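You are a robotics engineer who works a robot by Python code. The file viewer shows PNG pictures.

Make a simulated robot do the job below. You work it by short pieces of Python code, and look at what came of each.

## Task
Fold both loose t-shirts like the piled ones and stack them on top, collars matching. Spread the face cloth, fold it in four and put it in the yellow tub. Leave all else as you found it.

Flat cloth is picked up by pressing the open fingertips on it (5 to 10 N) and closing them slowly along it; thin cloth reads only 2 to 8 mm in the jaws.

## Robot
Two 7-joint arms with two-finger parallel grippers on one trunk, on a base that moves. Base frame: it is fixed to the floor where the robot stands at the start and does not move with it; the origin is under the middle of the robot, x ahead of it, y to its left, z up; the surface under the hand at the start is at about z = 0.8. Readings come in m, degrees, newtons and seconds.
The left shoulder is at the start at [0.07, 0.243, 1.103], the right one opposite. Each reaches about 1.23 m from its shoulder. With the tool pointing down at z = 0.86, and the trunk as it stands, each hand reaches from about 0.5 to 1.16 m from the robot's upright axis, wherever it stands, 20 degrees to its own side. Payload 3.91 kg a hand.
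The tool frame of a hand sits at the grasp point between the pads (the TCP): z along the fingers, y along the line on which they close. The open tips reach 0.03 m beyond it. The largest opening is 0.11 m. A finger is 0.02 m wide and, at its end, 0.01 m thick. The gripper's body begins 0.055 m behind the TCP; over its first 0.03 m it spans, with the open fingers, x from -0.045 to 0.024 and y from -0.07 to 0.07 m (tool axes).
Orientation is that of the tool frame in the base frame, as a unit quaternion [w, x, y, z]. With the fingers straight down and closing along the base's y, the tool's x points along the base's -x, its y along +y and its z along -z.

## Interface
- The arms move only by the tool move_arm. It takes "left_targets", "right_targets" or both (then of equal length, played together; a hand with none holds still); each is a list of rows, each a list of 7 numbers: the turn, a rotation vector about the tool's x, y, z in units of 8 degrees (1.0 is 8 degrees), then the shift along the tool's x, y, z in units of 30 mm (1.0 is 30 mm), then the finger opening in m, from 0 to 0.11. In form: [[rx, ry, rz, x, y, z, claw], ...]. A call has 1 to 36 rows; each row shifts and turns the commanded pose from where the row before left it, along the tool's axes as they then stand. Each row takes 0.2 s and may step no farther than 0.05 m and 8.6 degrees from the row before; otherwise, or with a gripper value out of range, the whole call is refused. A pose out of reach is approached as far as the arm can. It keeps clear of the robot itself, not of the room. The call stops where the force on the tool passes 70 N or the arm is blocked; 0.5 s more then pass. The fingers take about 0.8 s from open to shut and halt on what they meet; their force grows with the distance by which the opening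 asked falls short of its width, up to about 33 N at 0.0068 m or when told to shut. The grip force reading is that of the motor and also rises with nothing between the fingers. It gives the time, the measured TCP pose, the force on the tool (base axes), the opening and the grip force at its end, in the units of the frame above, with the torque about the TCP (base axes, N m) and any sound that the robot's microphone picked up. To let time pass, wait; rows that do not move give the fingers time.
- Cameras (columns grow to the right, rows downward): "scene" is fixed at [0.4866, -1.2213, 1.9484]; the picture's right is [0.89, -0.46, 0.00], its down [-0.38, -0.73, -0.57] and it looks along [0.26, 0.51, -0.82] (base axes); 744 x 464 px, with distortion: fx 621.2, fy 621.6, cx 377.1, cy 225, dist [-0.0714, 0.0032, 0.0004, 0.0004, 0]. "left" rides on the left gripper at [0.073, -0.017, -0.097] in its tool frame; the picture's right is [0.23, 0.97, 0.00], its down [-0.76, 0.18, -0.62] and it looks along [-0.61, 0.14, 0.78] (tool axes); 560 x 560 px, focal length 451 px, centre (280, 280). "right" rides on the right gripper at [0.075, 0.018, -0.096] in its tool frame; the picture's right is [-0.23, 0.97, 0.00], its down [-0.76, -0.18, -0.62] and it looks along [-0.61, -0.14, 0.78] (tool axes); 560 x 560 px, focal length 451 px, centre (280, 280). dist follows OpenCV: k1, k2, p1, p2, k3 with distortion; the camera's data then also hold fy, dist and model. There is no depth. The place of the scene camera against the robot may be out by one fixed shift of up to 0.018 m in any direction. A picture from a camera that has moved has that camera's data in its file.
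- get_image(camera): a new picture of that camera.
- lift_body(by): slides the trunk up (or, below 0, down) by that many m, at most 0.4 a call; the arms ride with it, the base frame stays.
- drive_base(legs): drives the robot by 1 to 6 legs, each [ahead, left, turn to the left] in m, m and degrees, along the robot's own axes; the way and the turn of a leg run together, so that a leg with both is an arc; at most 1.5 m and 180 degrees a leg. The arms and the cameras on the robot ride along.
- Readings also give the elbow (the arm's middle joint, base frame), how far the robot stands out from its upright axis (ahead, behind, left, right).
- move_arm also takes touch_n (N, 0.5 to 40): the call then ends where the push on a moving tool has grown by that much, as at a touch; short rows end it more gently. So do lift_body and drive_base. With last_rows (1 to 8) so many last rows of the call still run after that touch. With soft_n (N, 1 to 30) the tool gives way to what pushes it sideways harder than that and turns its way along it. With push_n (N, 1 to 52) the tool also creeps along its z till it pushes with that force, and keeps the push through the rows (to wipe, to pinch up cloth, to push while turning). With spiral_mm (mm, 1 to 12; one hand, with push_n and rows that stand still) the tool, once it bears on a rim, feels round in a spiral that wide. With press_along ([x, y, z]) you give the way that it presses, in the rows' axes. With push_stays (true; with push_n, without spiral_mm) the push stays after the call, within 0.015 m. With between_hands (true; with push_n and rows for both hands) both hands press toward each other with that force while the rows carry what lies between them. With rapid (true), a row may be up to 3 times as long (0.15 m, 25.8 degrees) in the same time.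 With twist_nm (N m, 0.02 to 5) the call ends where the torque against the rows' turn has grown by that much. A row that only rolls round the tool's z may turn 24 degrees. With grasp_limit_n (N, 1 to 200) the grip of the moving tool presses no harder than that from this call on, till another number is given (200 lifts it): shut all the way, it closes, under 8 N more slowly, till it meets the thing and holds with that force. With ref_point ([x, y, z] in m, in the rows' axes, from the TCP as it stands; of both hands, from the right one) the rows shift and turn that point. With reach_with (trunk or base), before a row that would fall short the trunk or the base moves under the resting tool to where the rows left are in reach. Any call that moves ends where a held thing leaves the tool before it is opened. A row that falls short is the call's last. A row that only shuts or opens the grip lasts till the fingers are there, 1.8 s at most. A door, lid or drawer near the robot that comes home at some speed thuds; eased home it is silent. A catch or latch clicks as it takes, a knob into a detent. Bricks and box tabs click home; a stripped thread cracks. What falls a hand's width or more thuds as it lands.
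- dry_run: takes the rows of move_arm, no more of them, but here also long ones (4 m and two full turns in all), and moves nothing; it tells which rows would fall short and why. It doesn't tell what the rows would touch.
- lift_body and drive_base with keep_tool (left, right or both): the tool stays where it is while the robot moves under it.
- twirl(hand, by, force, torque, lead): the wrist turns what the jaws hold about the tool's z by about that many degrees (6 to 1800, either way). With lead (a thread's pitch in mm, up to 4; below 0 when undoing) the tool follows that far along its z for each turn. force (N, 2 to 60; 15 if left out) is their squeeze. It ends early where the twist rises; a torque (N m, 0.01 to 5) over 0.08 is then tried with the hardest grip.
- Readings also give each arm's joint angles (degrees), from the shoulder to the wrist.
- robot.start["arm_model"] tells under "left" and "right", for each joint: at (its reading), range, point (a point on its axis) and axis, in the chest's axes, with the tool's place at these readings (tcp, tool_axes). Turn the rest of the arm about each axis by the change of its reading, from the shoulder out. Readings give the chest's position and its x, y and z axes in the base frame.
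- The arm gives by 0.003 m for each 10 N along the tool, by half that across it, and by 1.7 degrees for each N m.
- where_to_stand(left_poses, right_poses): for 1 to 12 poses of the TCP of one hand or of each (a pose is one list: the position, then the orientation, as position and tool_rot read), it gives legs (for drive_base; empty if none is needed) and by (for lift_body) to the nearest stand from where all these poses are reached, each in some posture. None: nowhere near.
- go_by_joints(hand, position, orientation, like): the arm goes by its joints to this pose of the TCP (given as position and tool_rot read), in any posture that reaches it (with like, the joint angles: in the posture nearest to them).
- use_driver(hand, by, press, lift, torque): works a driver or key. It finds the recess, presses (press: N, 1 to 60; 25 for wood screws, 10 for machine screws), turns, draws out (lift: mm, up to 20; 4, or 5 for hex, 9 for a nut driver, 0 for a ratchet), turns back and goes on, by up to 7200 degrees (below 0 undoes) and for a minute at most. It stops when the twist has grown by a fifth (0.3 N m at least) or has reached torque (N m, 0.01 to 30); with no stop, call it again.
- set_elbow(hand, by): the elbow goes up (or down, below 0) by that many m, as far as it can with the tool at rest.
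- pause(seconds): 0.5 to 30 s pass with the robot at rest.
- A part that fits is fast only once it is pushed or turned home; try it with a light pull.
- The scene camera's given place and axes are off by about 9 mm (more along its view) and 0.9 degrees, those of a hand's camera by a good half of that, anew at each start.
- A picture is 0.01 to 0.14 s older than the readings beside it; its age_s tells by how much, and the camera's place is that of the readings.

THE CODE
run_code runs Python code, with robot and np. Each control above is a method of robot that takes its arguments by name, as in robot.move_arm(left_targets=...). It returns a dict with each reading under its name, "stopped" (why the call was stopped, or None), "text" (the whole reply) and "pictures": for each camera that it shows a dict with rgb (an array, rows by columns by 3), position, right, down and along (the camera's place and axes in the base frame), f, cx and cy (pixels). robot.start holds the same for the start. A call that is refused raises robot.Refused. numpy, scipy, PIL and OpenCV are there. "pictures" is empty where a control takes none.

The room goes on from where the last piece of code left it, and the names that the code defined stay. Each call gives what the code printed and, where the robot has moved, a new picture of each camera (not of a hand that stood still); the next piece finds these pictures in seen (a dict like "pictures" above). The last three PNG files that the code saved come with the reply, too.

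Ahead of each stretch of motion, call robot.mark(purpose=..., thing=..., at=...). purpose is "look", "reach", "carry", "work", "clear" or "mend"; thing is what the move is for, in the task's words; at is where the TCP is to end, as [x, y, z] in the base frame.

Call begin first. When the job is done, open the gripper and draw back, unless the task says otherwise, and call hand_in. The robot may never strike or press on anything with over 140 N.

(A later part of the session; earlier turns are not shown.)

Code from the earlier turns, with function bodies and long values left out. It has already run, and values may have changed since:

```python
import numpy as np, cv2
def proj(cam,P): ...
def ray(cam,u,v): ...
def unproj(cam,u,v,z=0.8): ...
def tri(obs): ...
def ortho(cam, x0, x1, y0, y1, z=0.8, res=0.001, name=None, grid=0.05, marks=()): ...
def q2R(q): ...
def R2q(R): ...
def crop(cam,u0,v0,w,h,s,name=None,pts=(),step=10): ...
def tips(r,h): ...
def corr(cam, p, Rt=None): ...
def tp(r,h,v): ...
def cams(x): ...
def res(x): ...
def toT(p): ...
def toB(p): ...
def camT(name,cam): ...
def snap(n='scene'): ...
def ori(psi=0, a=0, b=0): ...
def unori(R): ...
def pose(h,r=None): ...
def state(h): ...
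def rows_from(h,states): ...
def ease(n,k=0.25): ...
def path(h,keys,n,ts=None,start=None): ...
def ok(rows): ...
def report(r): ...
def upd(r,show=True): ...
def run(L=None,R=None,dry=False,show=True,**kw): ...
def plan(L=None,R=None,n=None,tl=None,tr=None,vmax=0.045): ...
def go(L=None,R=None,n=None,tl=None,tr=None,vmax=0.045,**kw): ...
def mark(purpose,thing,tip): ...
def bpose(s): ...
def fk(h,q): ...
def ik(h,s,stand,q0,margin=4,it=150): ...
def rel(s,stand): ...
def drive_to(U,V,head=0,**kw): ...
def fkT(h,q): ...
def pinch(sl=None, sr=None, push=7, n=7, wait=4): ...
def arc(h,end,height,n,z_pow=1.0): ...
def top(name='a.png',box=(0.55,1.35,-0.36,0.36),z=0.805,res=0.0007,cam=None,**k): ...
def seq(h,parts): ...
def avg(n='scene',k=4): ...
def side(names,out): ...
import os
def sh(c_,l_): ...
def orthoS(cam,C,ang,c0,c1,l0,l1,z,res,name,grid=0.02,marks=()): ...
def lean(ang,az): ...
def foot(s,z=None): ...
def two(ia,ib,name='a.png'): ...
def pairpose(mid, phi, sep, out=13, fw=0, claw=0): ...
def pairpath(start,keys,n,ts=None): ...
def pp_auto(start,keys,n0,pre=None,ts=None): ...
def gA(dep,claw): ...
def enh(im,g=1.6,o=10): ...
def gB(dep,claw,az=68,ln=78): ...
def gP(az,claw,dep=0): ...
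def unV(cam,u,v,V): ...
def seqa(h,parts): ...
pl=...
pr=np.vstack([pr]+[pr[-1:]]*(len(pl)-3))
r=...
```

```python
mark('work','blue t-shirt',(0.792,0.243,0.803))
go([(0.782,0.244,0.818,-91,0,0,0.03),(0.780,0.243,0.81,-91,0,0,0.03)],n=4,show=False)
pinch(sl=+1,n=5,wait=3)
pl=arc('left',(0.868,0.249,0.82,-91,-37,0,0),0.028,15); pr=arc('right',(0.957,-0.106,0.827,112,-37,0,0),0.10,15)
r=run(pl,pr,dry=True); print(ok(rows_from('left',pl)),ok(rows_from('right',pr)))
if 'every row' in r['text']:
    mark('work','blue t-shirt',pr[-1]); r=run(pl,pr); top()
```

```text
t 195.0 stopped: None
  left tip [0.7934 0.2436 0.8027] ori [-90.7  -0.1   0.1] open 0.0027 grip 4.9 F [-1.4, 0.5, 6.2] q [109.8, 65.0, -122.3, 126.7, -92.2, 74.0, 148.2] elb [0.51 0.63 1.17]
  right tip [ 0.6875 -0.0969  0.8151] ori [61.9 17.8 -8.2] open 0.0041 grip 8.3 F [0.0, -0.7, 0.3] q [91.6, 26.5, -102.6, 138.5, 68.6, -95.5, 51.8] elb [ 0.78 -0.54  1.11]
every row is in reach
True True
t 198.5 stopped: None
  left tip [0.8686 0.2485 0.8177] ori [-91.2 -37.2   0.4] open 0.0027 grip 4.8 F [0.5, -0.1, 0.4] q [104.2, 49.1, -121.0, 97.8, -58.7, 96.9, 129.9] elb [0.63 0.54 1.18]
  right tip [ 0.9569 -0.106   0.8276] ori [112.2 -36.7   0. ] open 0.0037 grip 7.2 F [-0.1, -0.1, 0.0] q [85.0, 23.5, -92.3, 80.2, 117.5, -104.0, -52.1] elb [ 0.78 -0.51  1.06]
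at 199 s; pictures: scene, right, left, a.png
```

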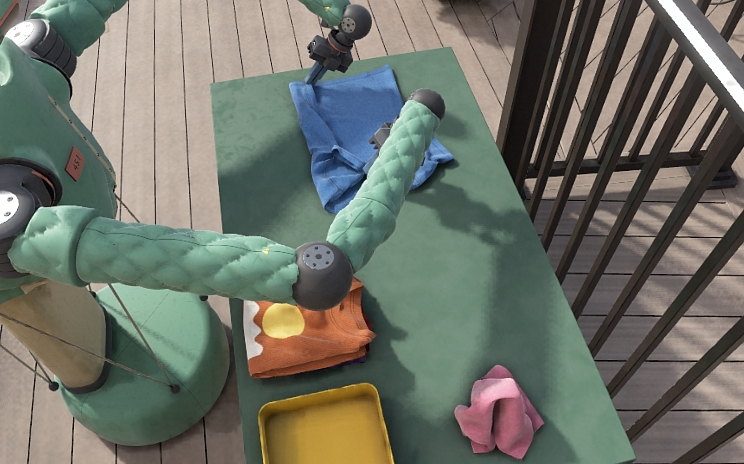

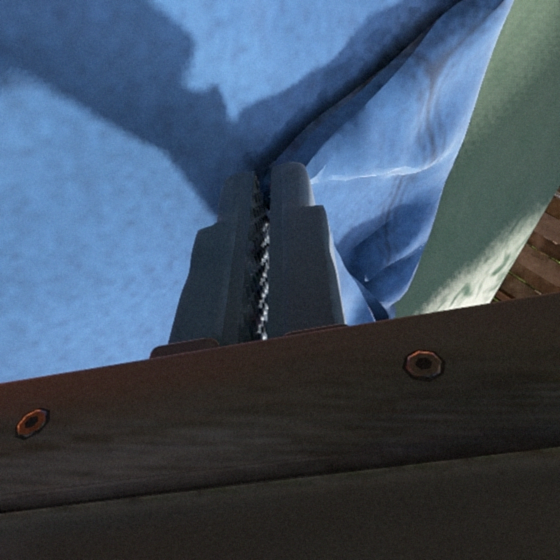

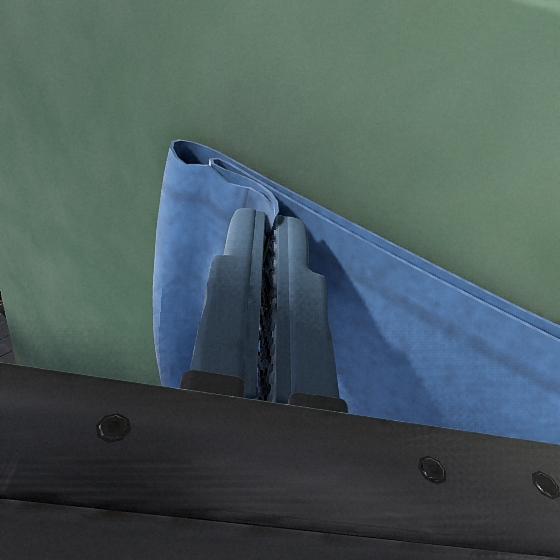

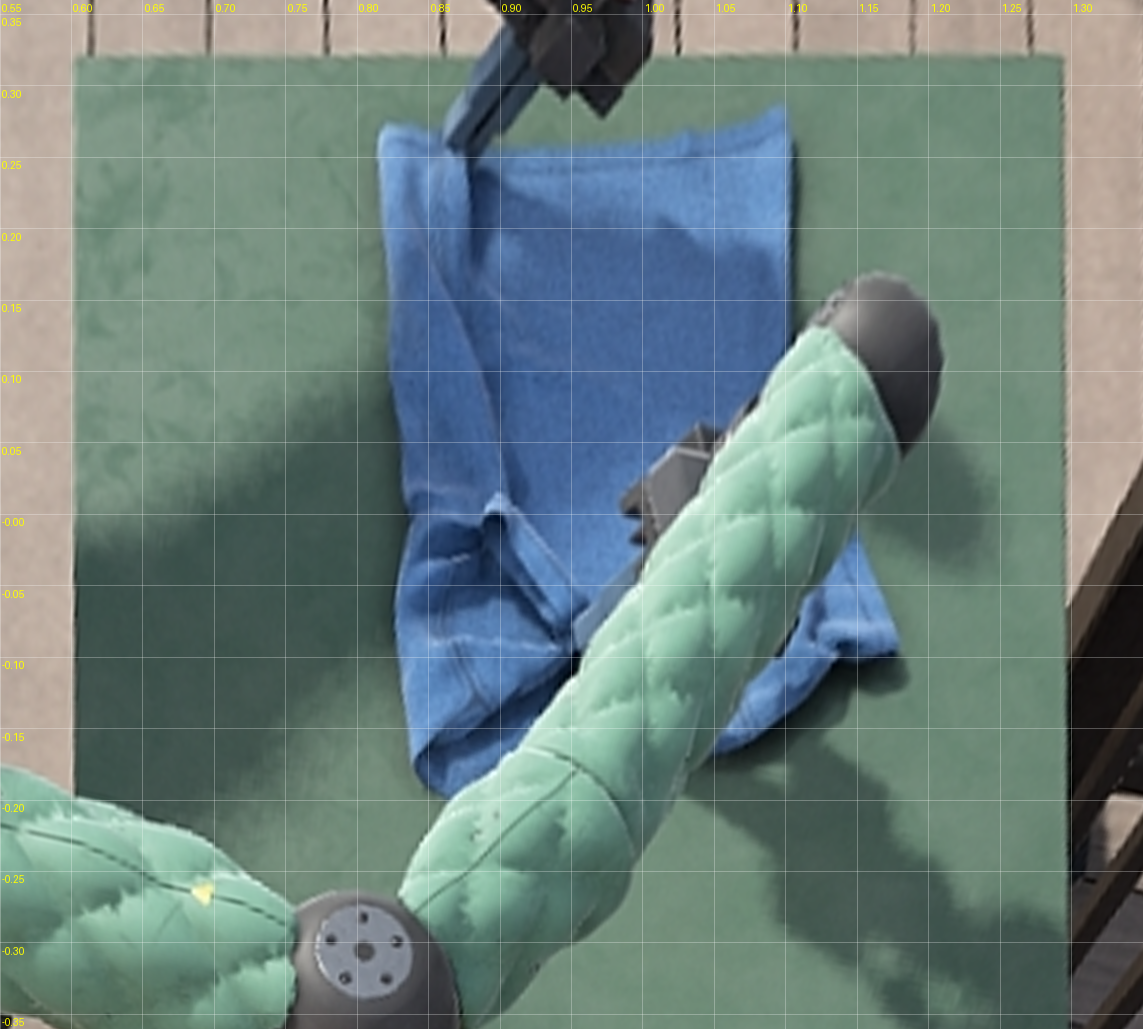

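```python
mark('work','blue t-shirt',(0.95,0.245,0.812))
pl=seq('left',[([(0.892,0.248,0.822,-91,-37,0,0)],3),([(0.894,0.248,0.824,-91,-35,0,0.03)],3),([(0.91,0.246,0.816,-91,-15,0,0.03),(0.935,0.245,0.812,-91,0,0,0.03),(0.965,0.245,0.813,-91,0,0,0.03),(1.05,0.255,0.865,-90,0,0,0.04)],13)])
pr=seq('right',[([(0.962,-0.106,0.826,112,-37,0,0)],3),([(0.964,-0.105,0.828,112,-35,0,0.032)],3),([(0.98,-0.095,0.819,112,-15,0,0.032),(1.005,-0.082,0.812,112,0,0,0.032),(1.035,-0.075,0.814,105,0,0,0.032),(1.12,-0.09,0.885,85,0,0,0.035)],13)])
print(ok(rows_from('left',pl)),ok(rows_from('right',pr))); r=run(pl,pr,dry=True)
if 'every row' in r['text']:
    r=run(pl,pr); c=top()
    ortho(avg('right',3),1.0,1.25,-0.2,0.05,z=0.808,res=0.0003,grid=0.02,name='b.png');ortho(avg('left',3),0.95,1.17,0.08,0.33,z=0.806,res=0.0003,grid=0.02,name='b2.png');side(['b.png','b2.png'],'b.png');os.remove('b2.png')
```

```text
True True
every row is in reach
t 203.0 stopped: None
  left tip [1.0495 0.2544 0.8644] ori [-90.1   0.   -0.3] open 0.0398 grip 0.2 F [0.1, -0.2, 0.2] q [107.7, 47.2, -117.1, 91.2, -78.4, 75.8, 129.0] elb [0.64 0.53 1.2 ]
  right tip [ 1.1209 -0.0902  0.8835] ori [84.8 -0.5 -0. ] open 0.0347 grip 0.0 F [-0.2, -0.3, 0.2] q [92.6, 20.1, -93.5, 74.1, 93.4, -88.0, -30.2] elb [ 0.79 -0.48  1.12]
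at 203 s; pictures: scene, right, left, a.png, b.png
```

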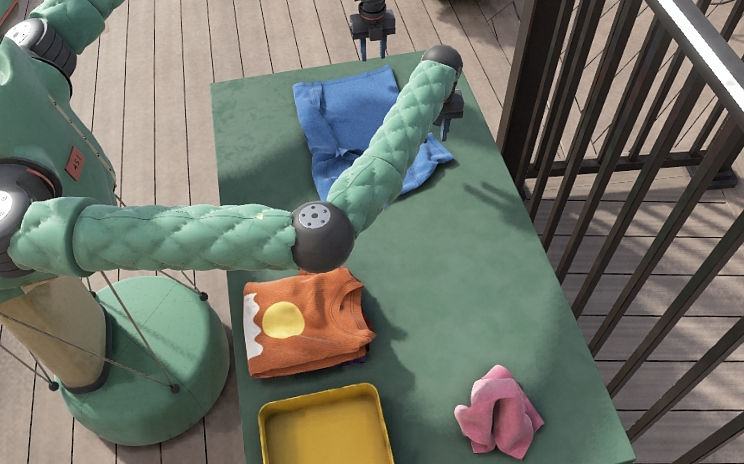

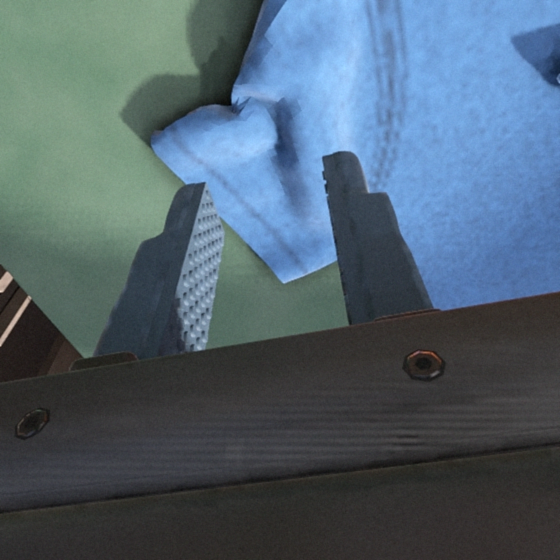

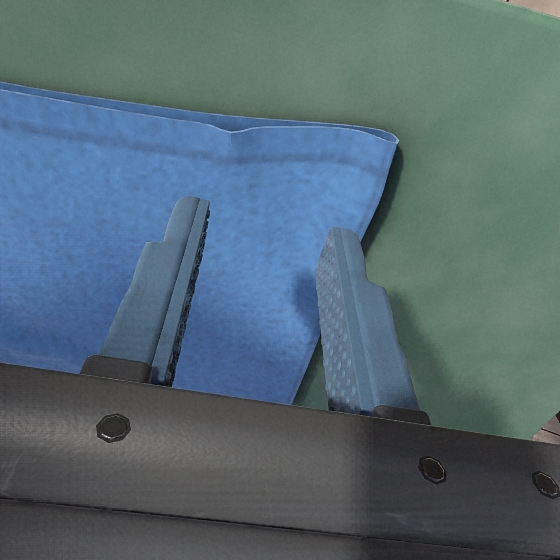

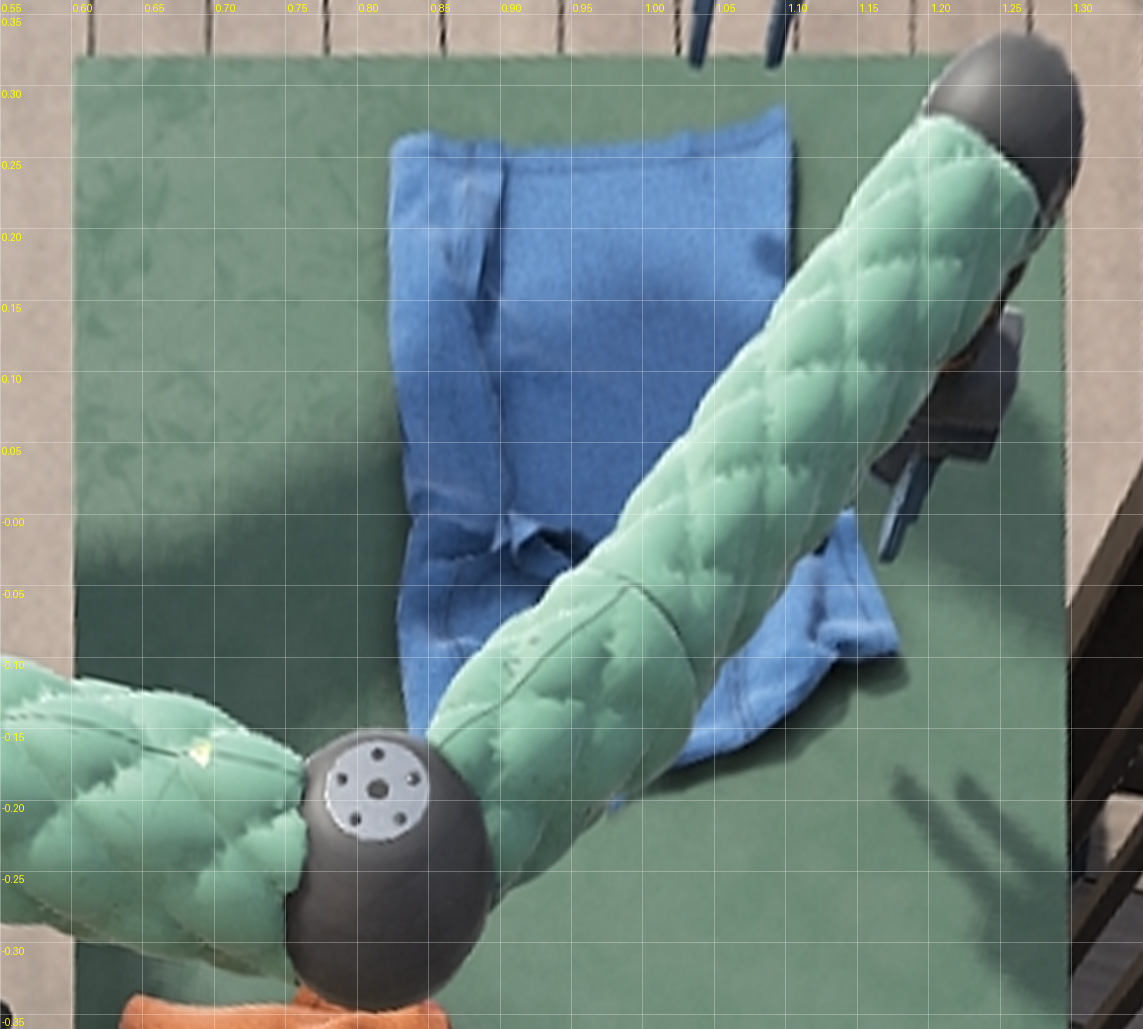

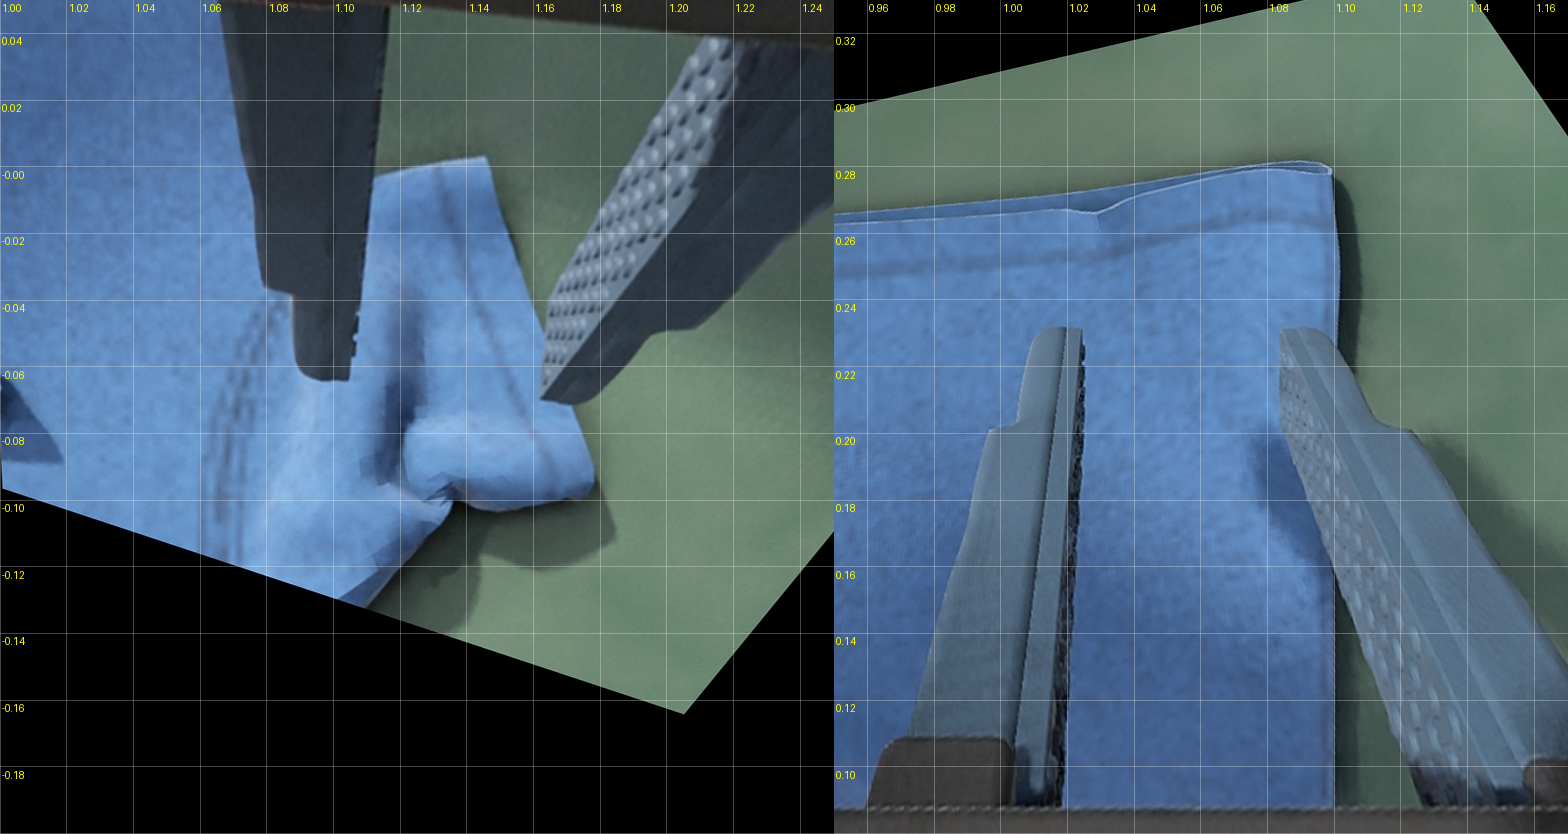

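```python
mark('reach','blue t-shirt',(1.152,-0.081,0.81))
go([(1.078,0.261,0.84,-88,0,0,0.035),(1.0835,0.262,0.812,-88,0,0,0.035)],[(1.148,-0.082,0.85,100,0,0,0.032),(1.152,-0.08,0.812,105,0,0,0.032)],n=7,show=False)
mark('work','blue t-shirt',(1.139,-0.084,0.803))
r=pinch(sl=-1,sr=+1,n=6,wait=4,push=8)
```

```text
t 207.9 stopped: None
  left tip [1.0689 0.262  0.8025] ori [-87.8  -0.1   0.1] open 0.0048 grip 6.2 F [1.6, 1.1, 7.6] q [103.1, 45.3, -118.1, 87.0, -79.9, 72.2, 129.5] elb [0.66 0.51 1.18]
  right tip [ 1.139  -0.0832  0.8031] ori [1.052e+02 3.000e-01 1.000e-01] open 0.0048 grip 9.5 F [0.1, -0.8, 8.1] q [88.3, 17.9, -95.5, 69.7, 90.4, -83.0, -52.6] elb [ 0.8  -0.46  1.08]
at 208 s; pictures: scene, right, left
```

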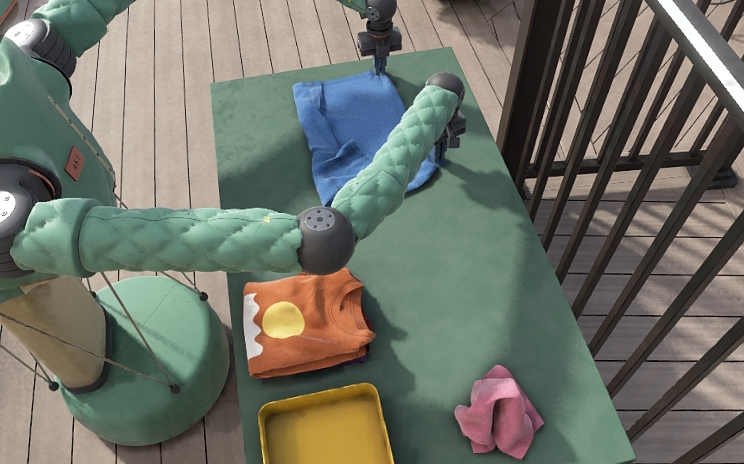

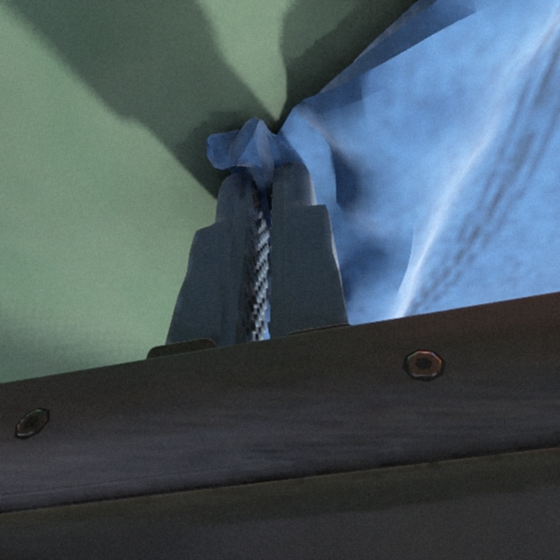

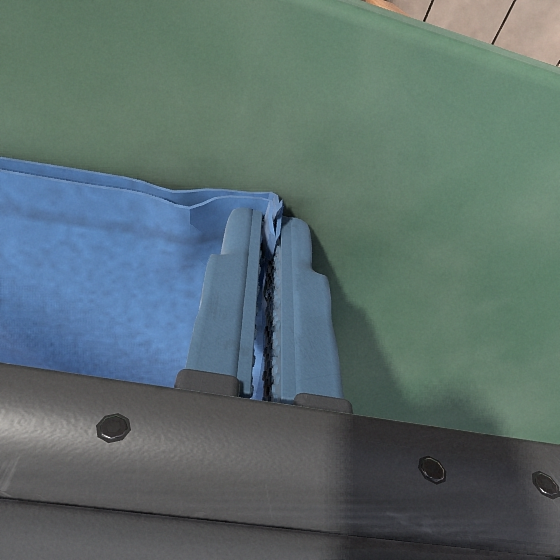

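```python
Lk=[(1.069,0.264,0.812,-88,-3,0,0),(1.058,0.265,0.83,-88,5,0,0),(1.025,0.266,0.838,-88,20,0,0),(0.995,0.266,0.83,-88,32,0,0),(0.983,0.266,0.82,-88,37,0,0)]
Rk=[(1.158,-0.092,0.83,106,-5,0,0),(1.125,-0.094,0.88,102,3,0,0),(1.03,-0.094,0.91,88,18,0,0),(0.945,-0.094,0.875,76,31,0,0),(0.912,-0.094,0.832,70,37,0,0)]
ts=[.14,.32,.58,.84,1]
pl,pr=plan(Lk,Rk,n=17,tl=ts,tr=ts); print(ok(rows_from('left',pl)),ok(rows_from('right',pr))); r=run(pl,pr,dry=True)
if 'every row' in r['text']:
    mark('work','blue t-shirt',pr[-1]); r=run(pl,pr); top()
```

```text
True True
every row is in reach
t 211.8 stopped: None
  left tip [0.9827 0.2661 0.8161] ori [-88.1  36.8   0.2] open 0.0044 grip 5.5 F [0.3, 0.3, -0.1] q [101.9, 63.5, -116.7, 118.3, -129.4, 55.3, 161.4] elb [0.53 0.62 1.14]
  right tip [ 0.9116 -0.0939  0.8289] ori [69.9 36.9 -0. ] open 0.0044 grip 8.0 F [0.4, -0.9, 0.3] q [89.9, 32.6, -101.5, 123.1, 46.0, -83.2, 27.5] elb [ 0.75 -0.59  1.1 ]
at 212 s; pictures: scene, right, left, a.png
```

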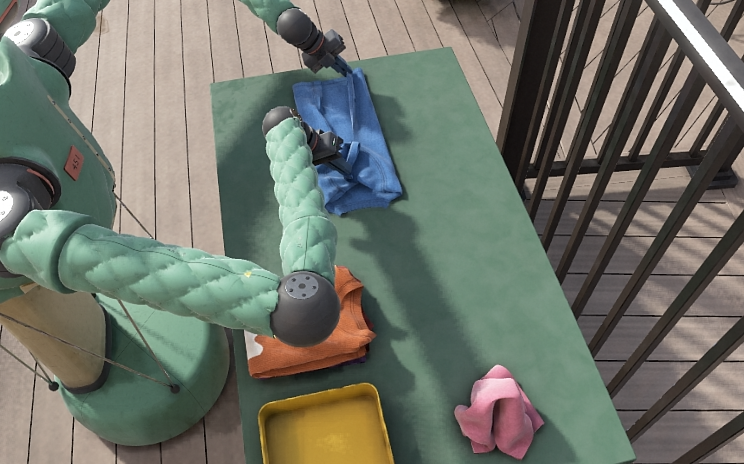

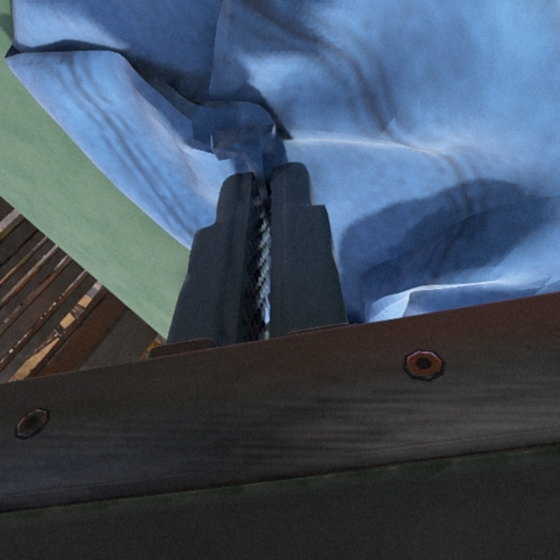

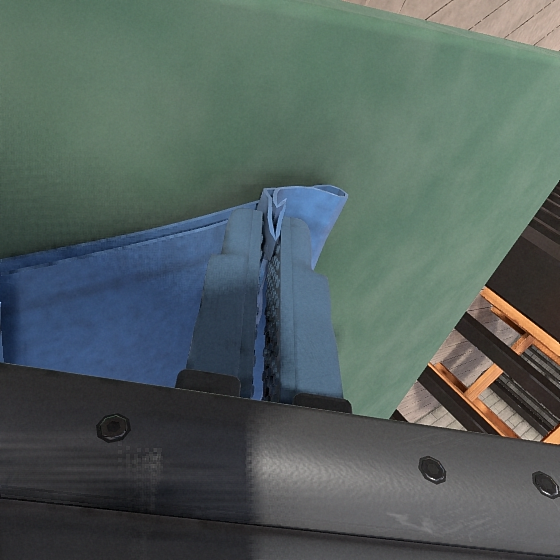

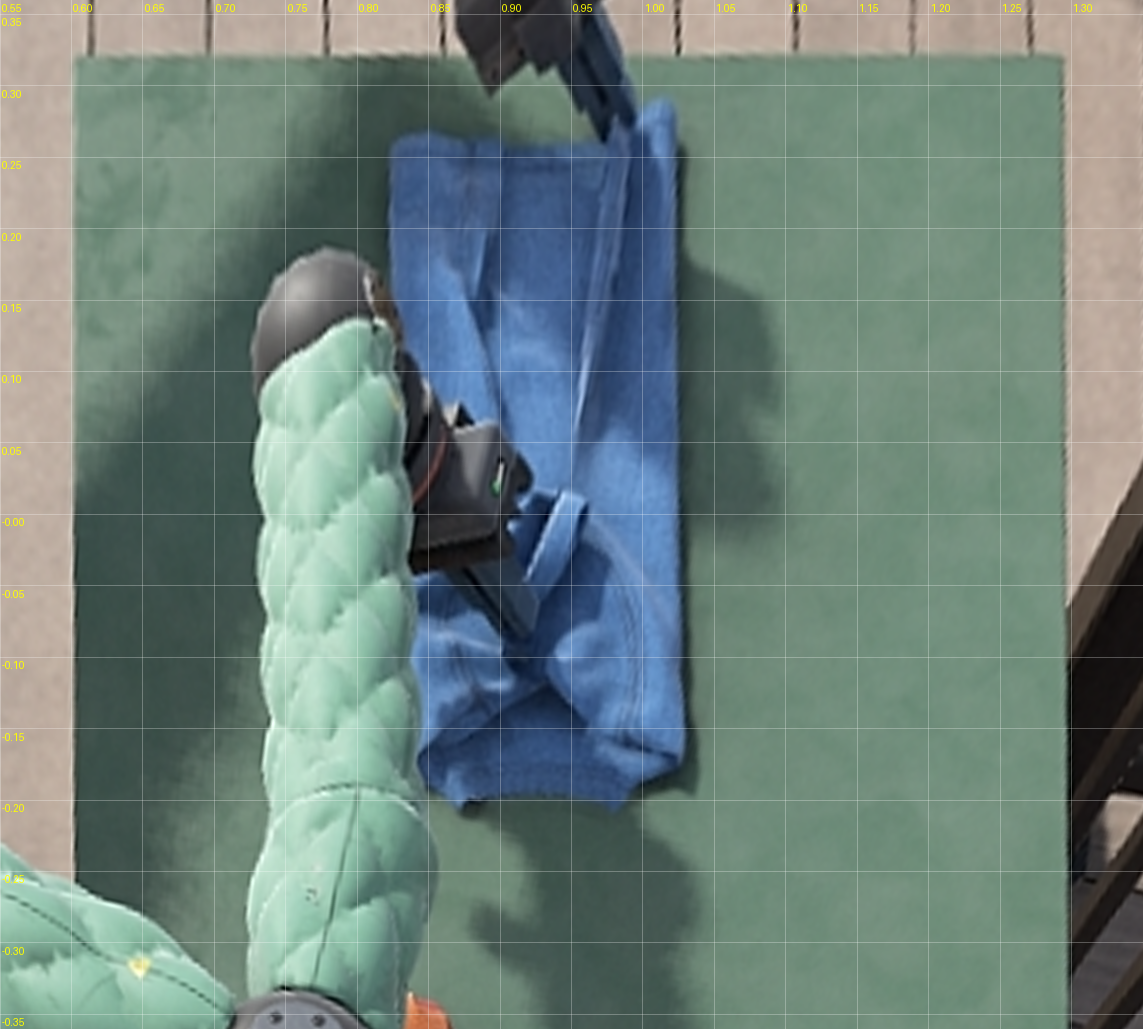

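```python
mark('work','blue t-shirt',(0.85,-0.075,0.817))
pl=seq('left',[([(0.982,0.266,0.82,-88,37,0,0)],2),([(0.981,0.266,0.824,-88,35,0,0.03)],3),([(0.967,0.264,0.816,-88,15,0,0.03),(0.942,0.262,0.812,-90,0,0,0.03),(0.918,0.26,0.814,-92,0,0,0.03),(0.89,0.245,0.87,-100,0,0,0.034)],11)])
pr=seq('right',[([(0.903,-0.094,0.83,70,37,0,0)],2),([(0.902,-0.094,0.833,70,35,0,0.035)],3),([(0.888,-0.086,0.825,72,15,0,0.035),(0.862,-0.075,0.819,76,0,0,0.035),(0.835,-0.07,0.821,80,0,0,0.035),(0.85,-0.09,0.885,90,0,0,0.034)],11)])
print(ok(rows_from('left',pl)),ok(rows_from('right',pr))); r=run(pl,pr,dry=True)
if 'every row' in r['text']:
    r=run(pl,pr,show=False)
    Lg,Rg=pairpose([0.932,-0.15,0.86],180,0.15,13,0,0.034); 
    Lk=[(0.86,0.06,0.90,215,5,0,0.034),Lg]; Rk=[(0.96,-0.15,0.895,140,-8,0,0.034),Rg]
    pl,pr=plan(Lk,Rk,tl=[.55,1],tr=[.55,1]); r=run(pl,pr,dry=True)
    if 'every row' in r['text']:
        mark('reach','blue t-shirt',Rg); r=run(pl,pr); top()
```

```text
True True
every row is in reach
every row is in reach
t 218.7 stopped: None
  left tip [ 0.8556 -0.1507  0.8597] ori [179.7  12.9   0.2] open 0.034 grip 0.0 F [0.5, -0.1, -0.1] q [106.2, 21.4, -109.6, 116.3, -96.0, 72.5, 94.2] elb [0.76 0.32 1.23]
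  right tip [ 1.0069 -0.1501  0.8605] ori [-179.9  -13.1   -0.2] open 0.0343 grip 0.1 F [-0.2, -0.2, 0.0] q [88.2, 29.5, -89.5, 88.4, 99.4, -95.9, -119.9] elb [ 0.76 -0.57  1.08]
at 219 s; pictures: scene, right, left, a.png
```

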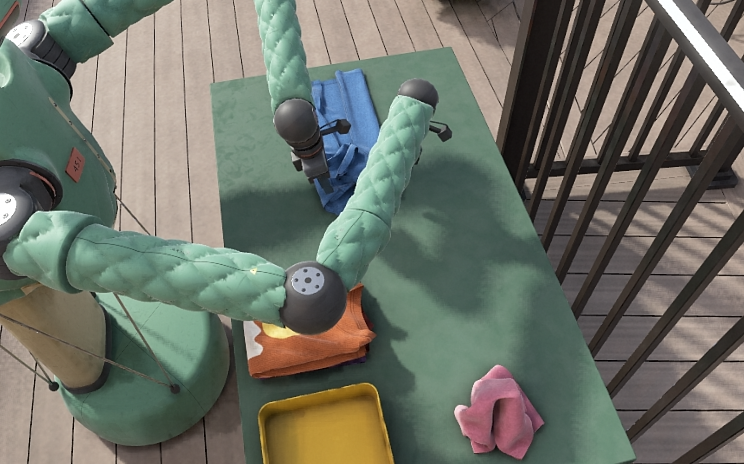

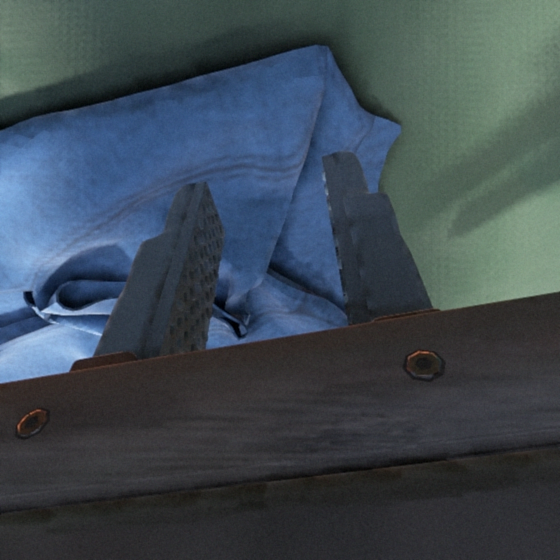

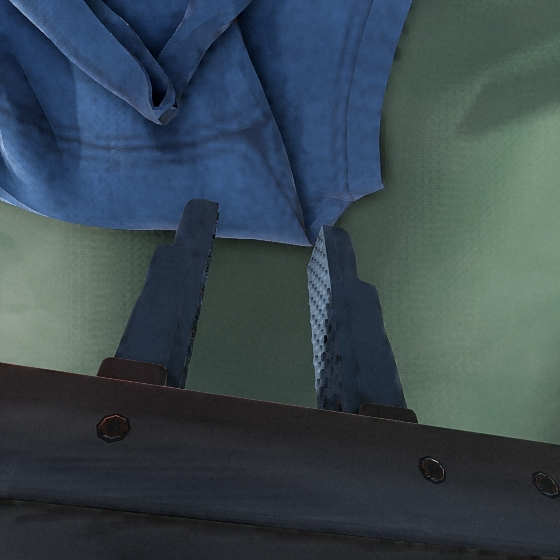

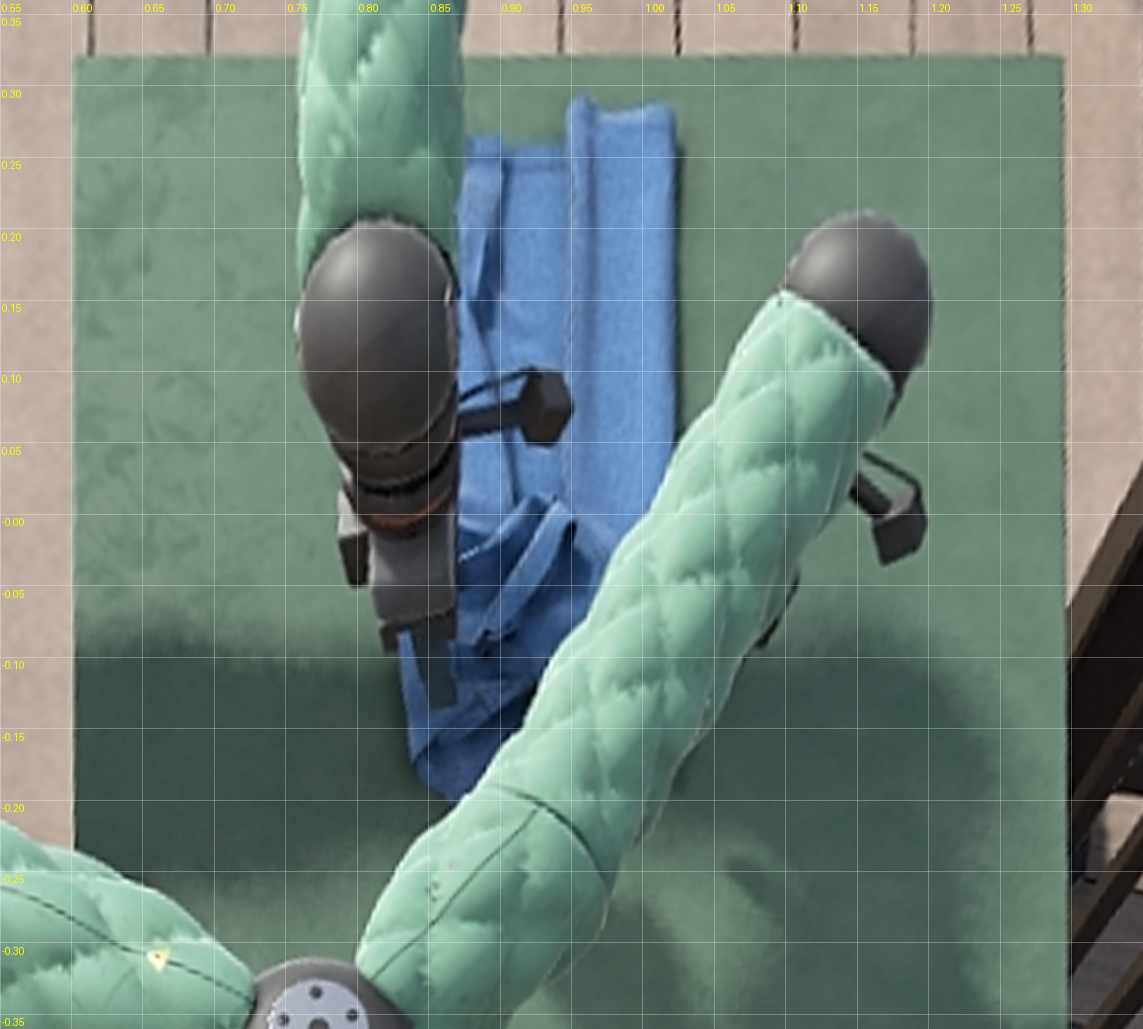

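```python
cl=avg('left',4);cr=avg('right',4);c=avg()
ortho(cl,0.8,1.06,-0.23,0.04,z=0.812,res=0.00033,grid=0.02,name='b.png');ortho(cr,0.8,1.06,-0.23,0.04,z=0.812,res=0.00033,grid=0.02,name='b2.png');side(['b.png','b2.png'],'b.png');os.remove('b2.png')
enh(crop(c,305,130,80,90,11,step=10),1.4,15).save('a.png')
print(tri([(cl,310,246),(c,324.5,206.5)]),tri([(cl,163,124),(c,333,179)]))
```

```text
(array([ 0.83930965, -0.17489299,  0.8098592 ]), [0.0023199428041330815, 0.0023199428041330806]) (array([ 0.87591531, -0.10176576,  0.81253331]), [0.001123355709649699, 0.0011233557096494739])
at 219 s; pictures: b.png, a.png
```

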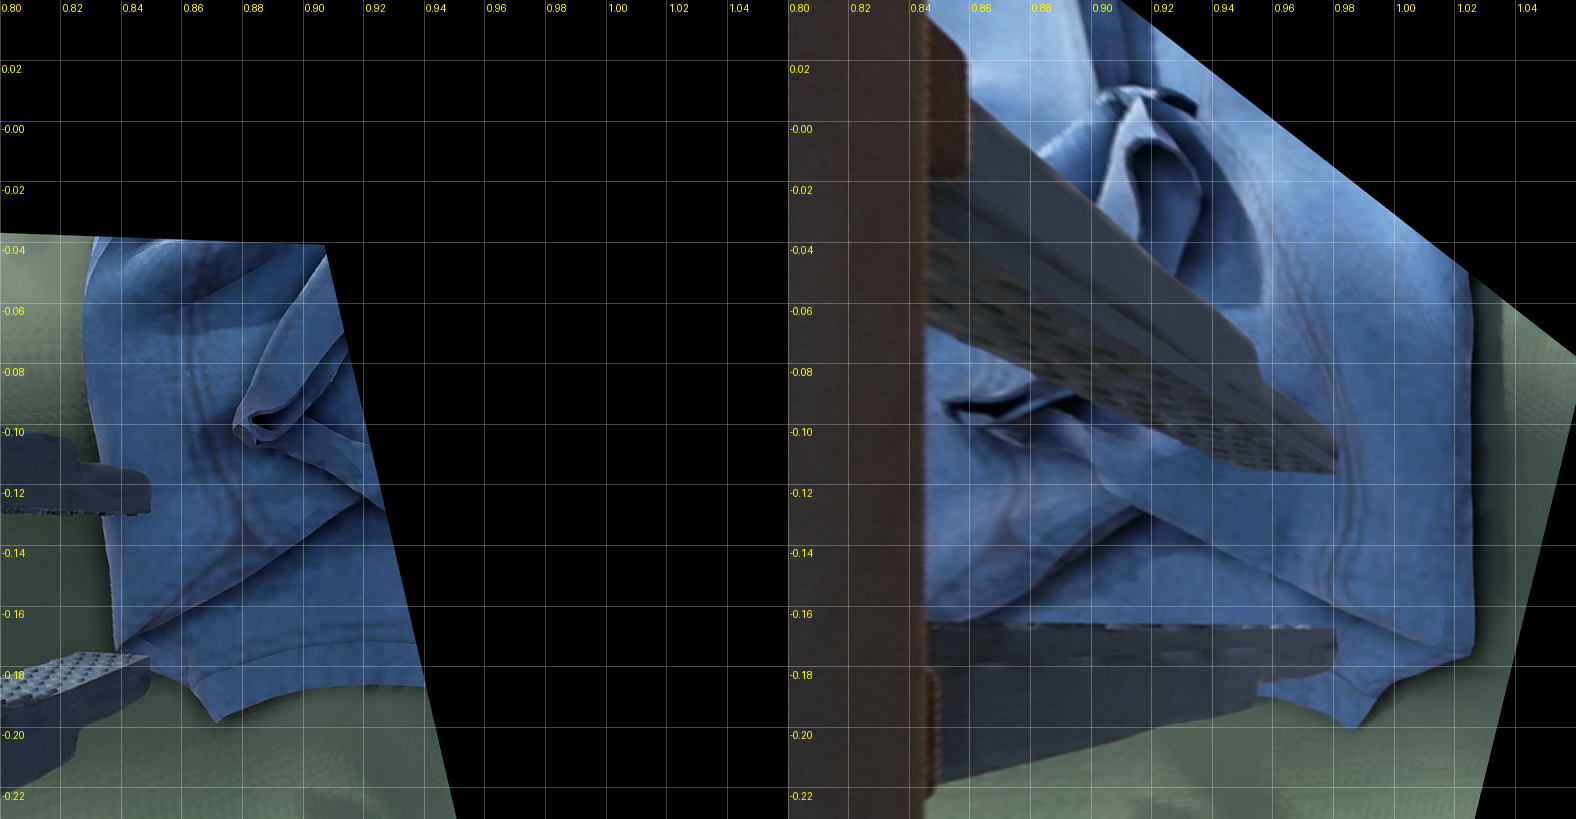

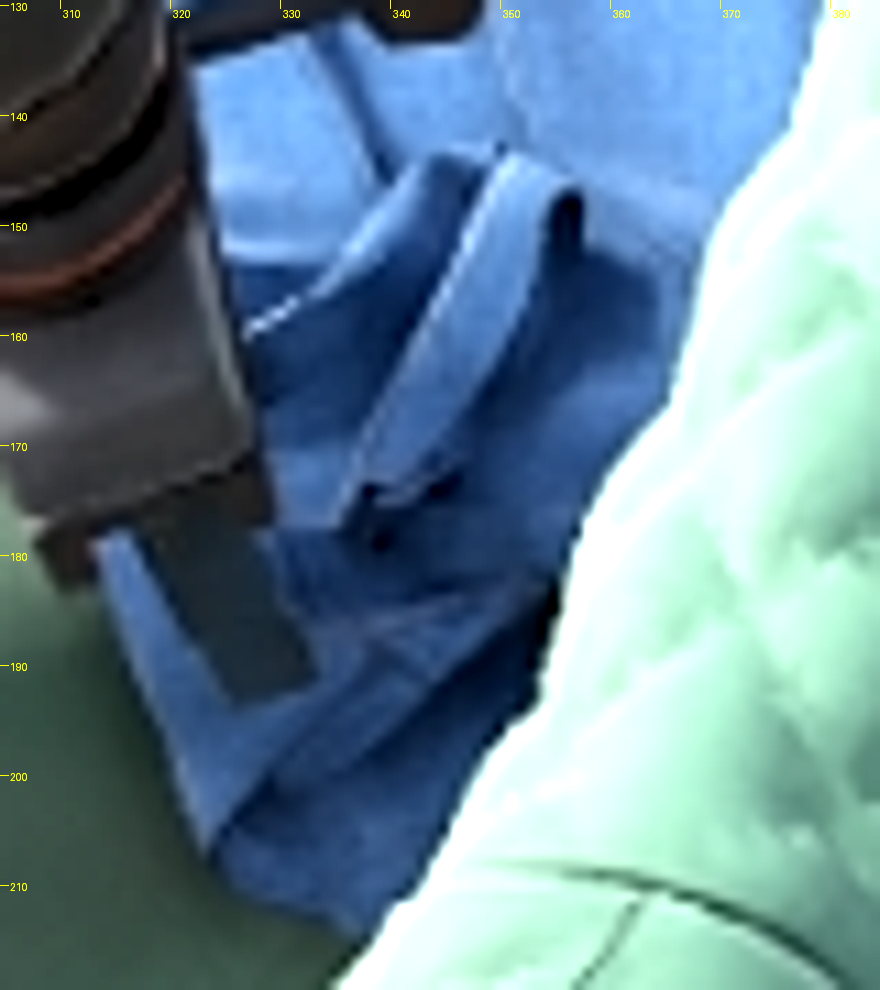

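```python
l0=state('left')
pr=seqa('right',[([(0.995,-0.075,0.85,170,-13,0,0.05),(0.972,-0.052,0.82,165,-15,0,0.05),(0.92,-0.04,0.8185,165,-18,0,0.05),(0.852,-0.028,0.8185,165,-20,0,0.05),(0.86,-0.04,0.865,168,-20,0,0.045),(1.0,-0.14,0.865,180,-13,0,0.034)],22)])
n=len(pr); pl=path('left',[(0.80,-0.19,0.875,180,18,0,0.034),(0.80,-0.19,0.875,180,18,0,0.034),(0.85,-0.152,0.86,180,13,0,0.034)],n,ts=[.3,.8,1])
r=run(pl,pr,dry=True)
if 'every row' in r['text']:
    mark('work','blue t-shirt',(0.852,-0.028,0.8185)); r=run(pl,pr)
    cl=avg('left',4);cr=avg('right',4);c=avg()
    ortho(cl,0.78,1.06,-0.23,0.04,z=0.81,res=0.00036,grid=0.02,name='b.png');ortho(cr,0.78,1.06,-0.23,0.04,z=0.81,res=0.00036,grid=0.02,name='b2.png');side(['b.png','b2.png'],'b.png');os.remove('b2.png')
```

```text
right hand would fall short: row 13 (row 13: the arm would meet the other arm; short by 0.035 m and 2.0 degrees; another posture of the arm reaches the last pose; with reach_with the robot looks for a place from which the rows are in reach)
at 219 s; pictures: scene
```

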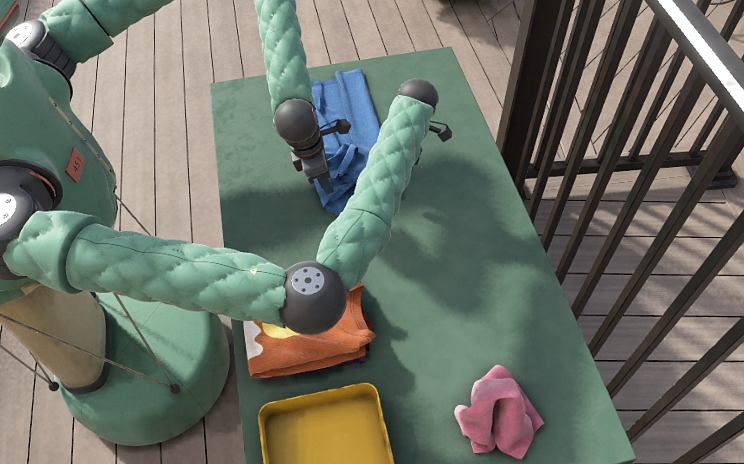

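```python
pl=seqa('left',[([(0.93,-0.08,0.865,170,14,0,0.05),(0.968,-0.054,0.84,165,14,0,0.05),(0.962,-0.05,0.82,165,10,0,0.05),(0.915,-0.04,0.818,165,3,0,0.05),(0.852,-0.028,0.818,165,0,0,0.05),(0.845,-0.05,0.862,168,5,0,0.045),(0.85,-0.15,0.86,180,13,0,0.034)],22)])
n=len(pl); pr=path('right',[(1.06,-0.19,0.87,180,-15,0,0.034),(1.06,-0.19,0.87,180,-15,0,0.034),(1.012,-0.155,0.86,180,-13,0,0.034)],n,ts=[.25,.55,1])
r=run(pl,pr,dry=True)
if 'every row' in r['text']:
    mark('work','blue t-shirt',(0.852,-0.028,0.818)); r=run(pl,pr)
    cl=avg('left',4);cr=avg('right',4);c=avg()
    ortho(cl,0.78,1.06,-0.23,0.04,z=0.81,res=0.00036,grid=0.02,name='b.png');ortho(cr,0.78,1.06,-0.23,0.04,z=0.81,res=0.00036,grid=0.02,name='b2.png');side(['b.png','b2.png'],'b.png');os.remove('b2.png')
```

```text
every row is in reach
t 223.7 stopped: None
  left tip [ 0.8501 -0.1496  0.8599] ori [180.   13.1   0. ] open 0.0333 grip 0.1 F [0.2, 0.1, 0.0] q [107.0, 21.4, -110.6, 117.2, -96.0, 71.4, 95.4] elb [0.76 0.32 1.24]
  right tip [ 1.012  -0.155   0.8594] ori [180.  -13.2   0.2] open 0.0343 grip 0.0 F [0.0, -0.5, 0.4] q [87.8, 29.7, -89.1, 87.7, 99.3, -95.9, -120.8] elb [ 0.76 -0.57  1.08]
at 224 s; pictures: scene, right, left, b.png
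```

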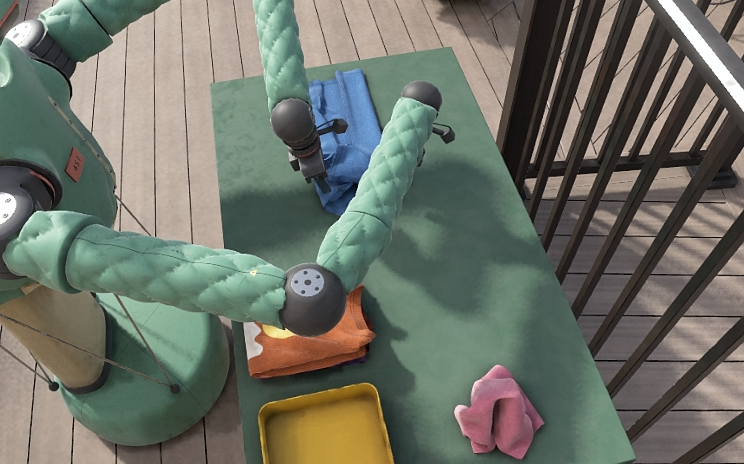

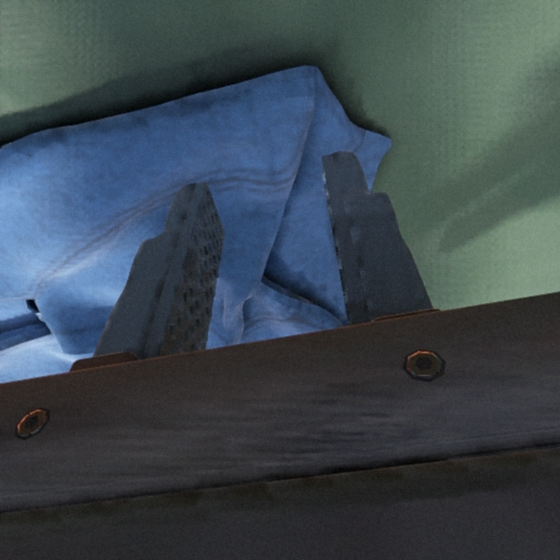

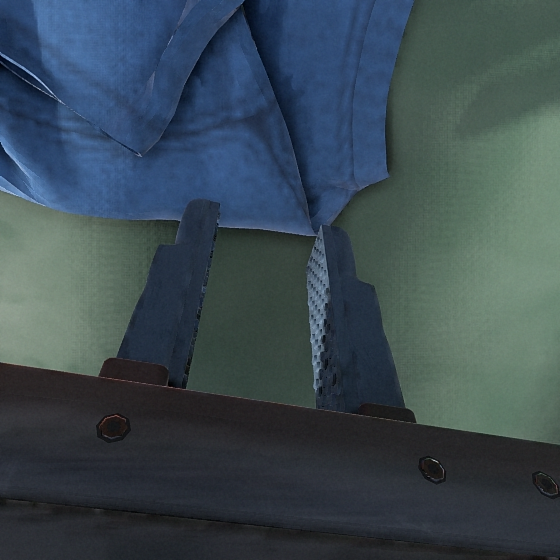

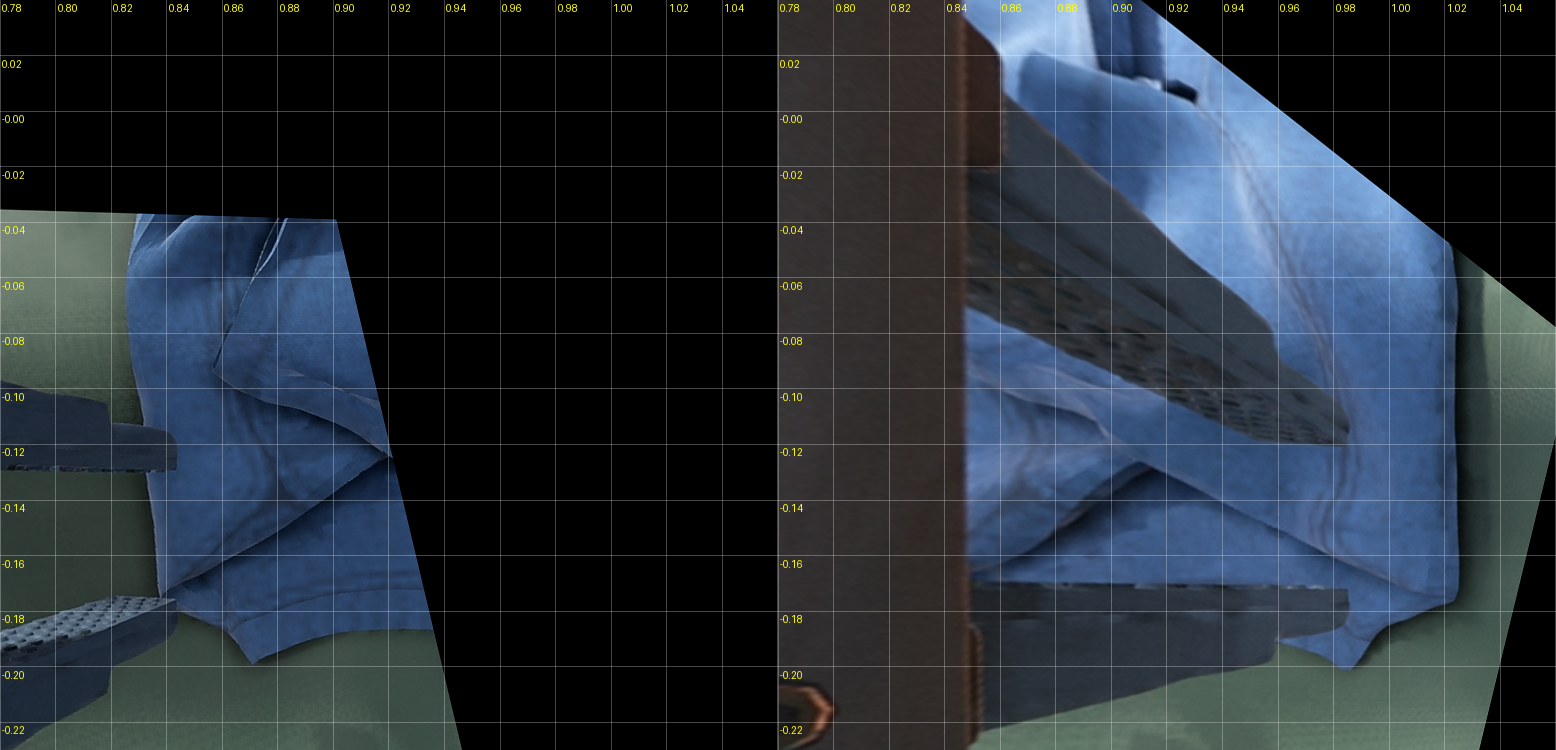

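```python
Lg,Rg=pairpose([0.931,-0.1495,0.814],180,0.156,12,0,0.034)
mark('reach','blue t-shirt',Rg); go([Lg],[Rg],n=4,show=False)
mark('work','blue t-shirt',(1.009,-0.135,0.805))
r=pinch(-1,-1,push=8,n=6,wait=4)
```

```text
t 227.9 stopped: None
  left tip [ 0.8549 -0.1359  0.8059] ori [179.9  11.9  -0.6] open 0.0058 grip 3.8 F [0.1, -2.2, 8.2] q [103.3, 22.3, -113.1, 116.4, -99.7, 68.8, 94.8] elb [0.77 0.33 1.2 ]
  right tip [ 1.0073 -0.135   0.8053] ori [-1.80e+02 -1.16e+01 -1.00e-01] open 0.0051 grip 4.9 F [-0.8, -1.7, 7.5] q [84.4, 28.2, -89.9, 87.9, 94.9, -92.7, -119.5] elb [ 0.77 -0.55  1.05]
at 228 s; pictures: scene, right, left
```

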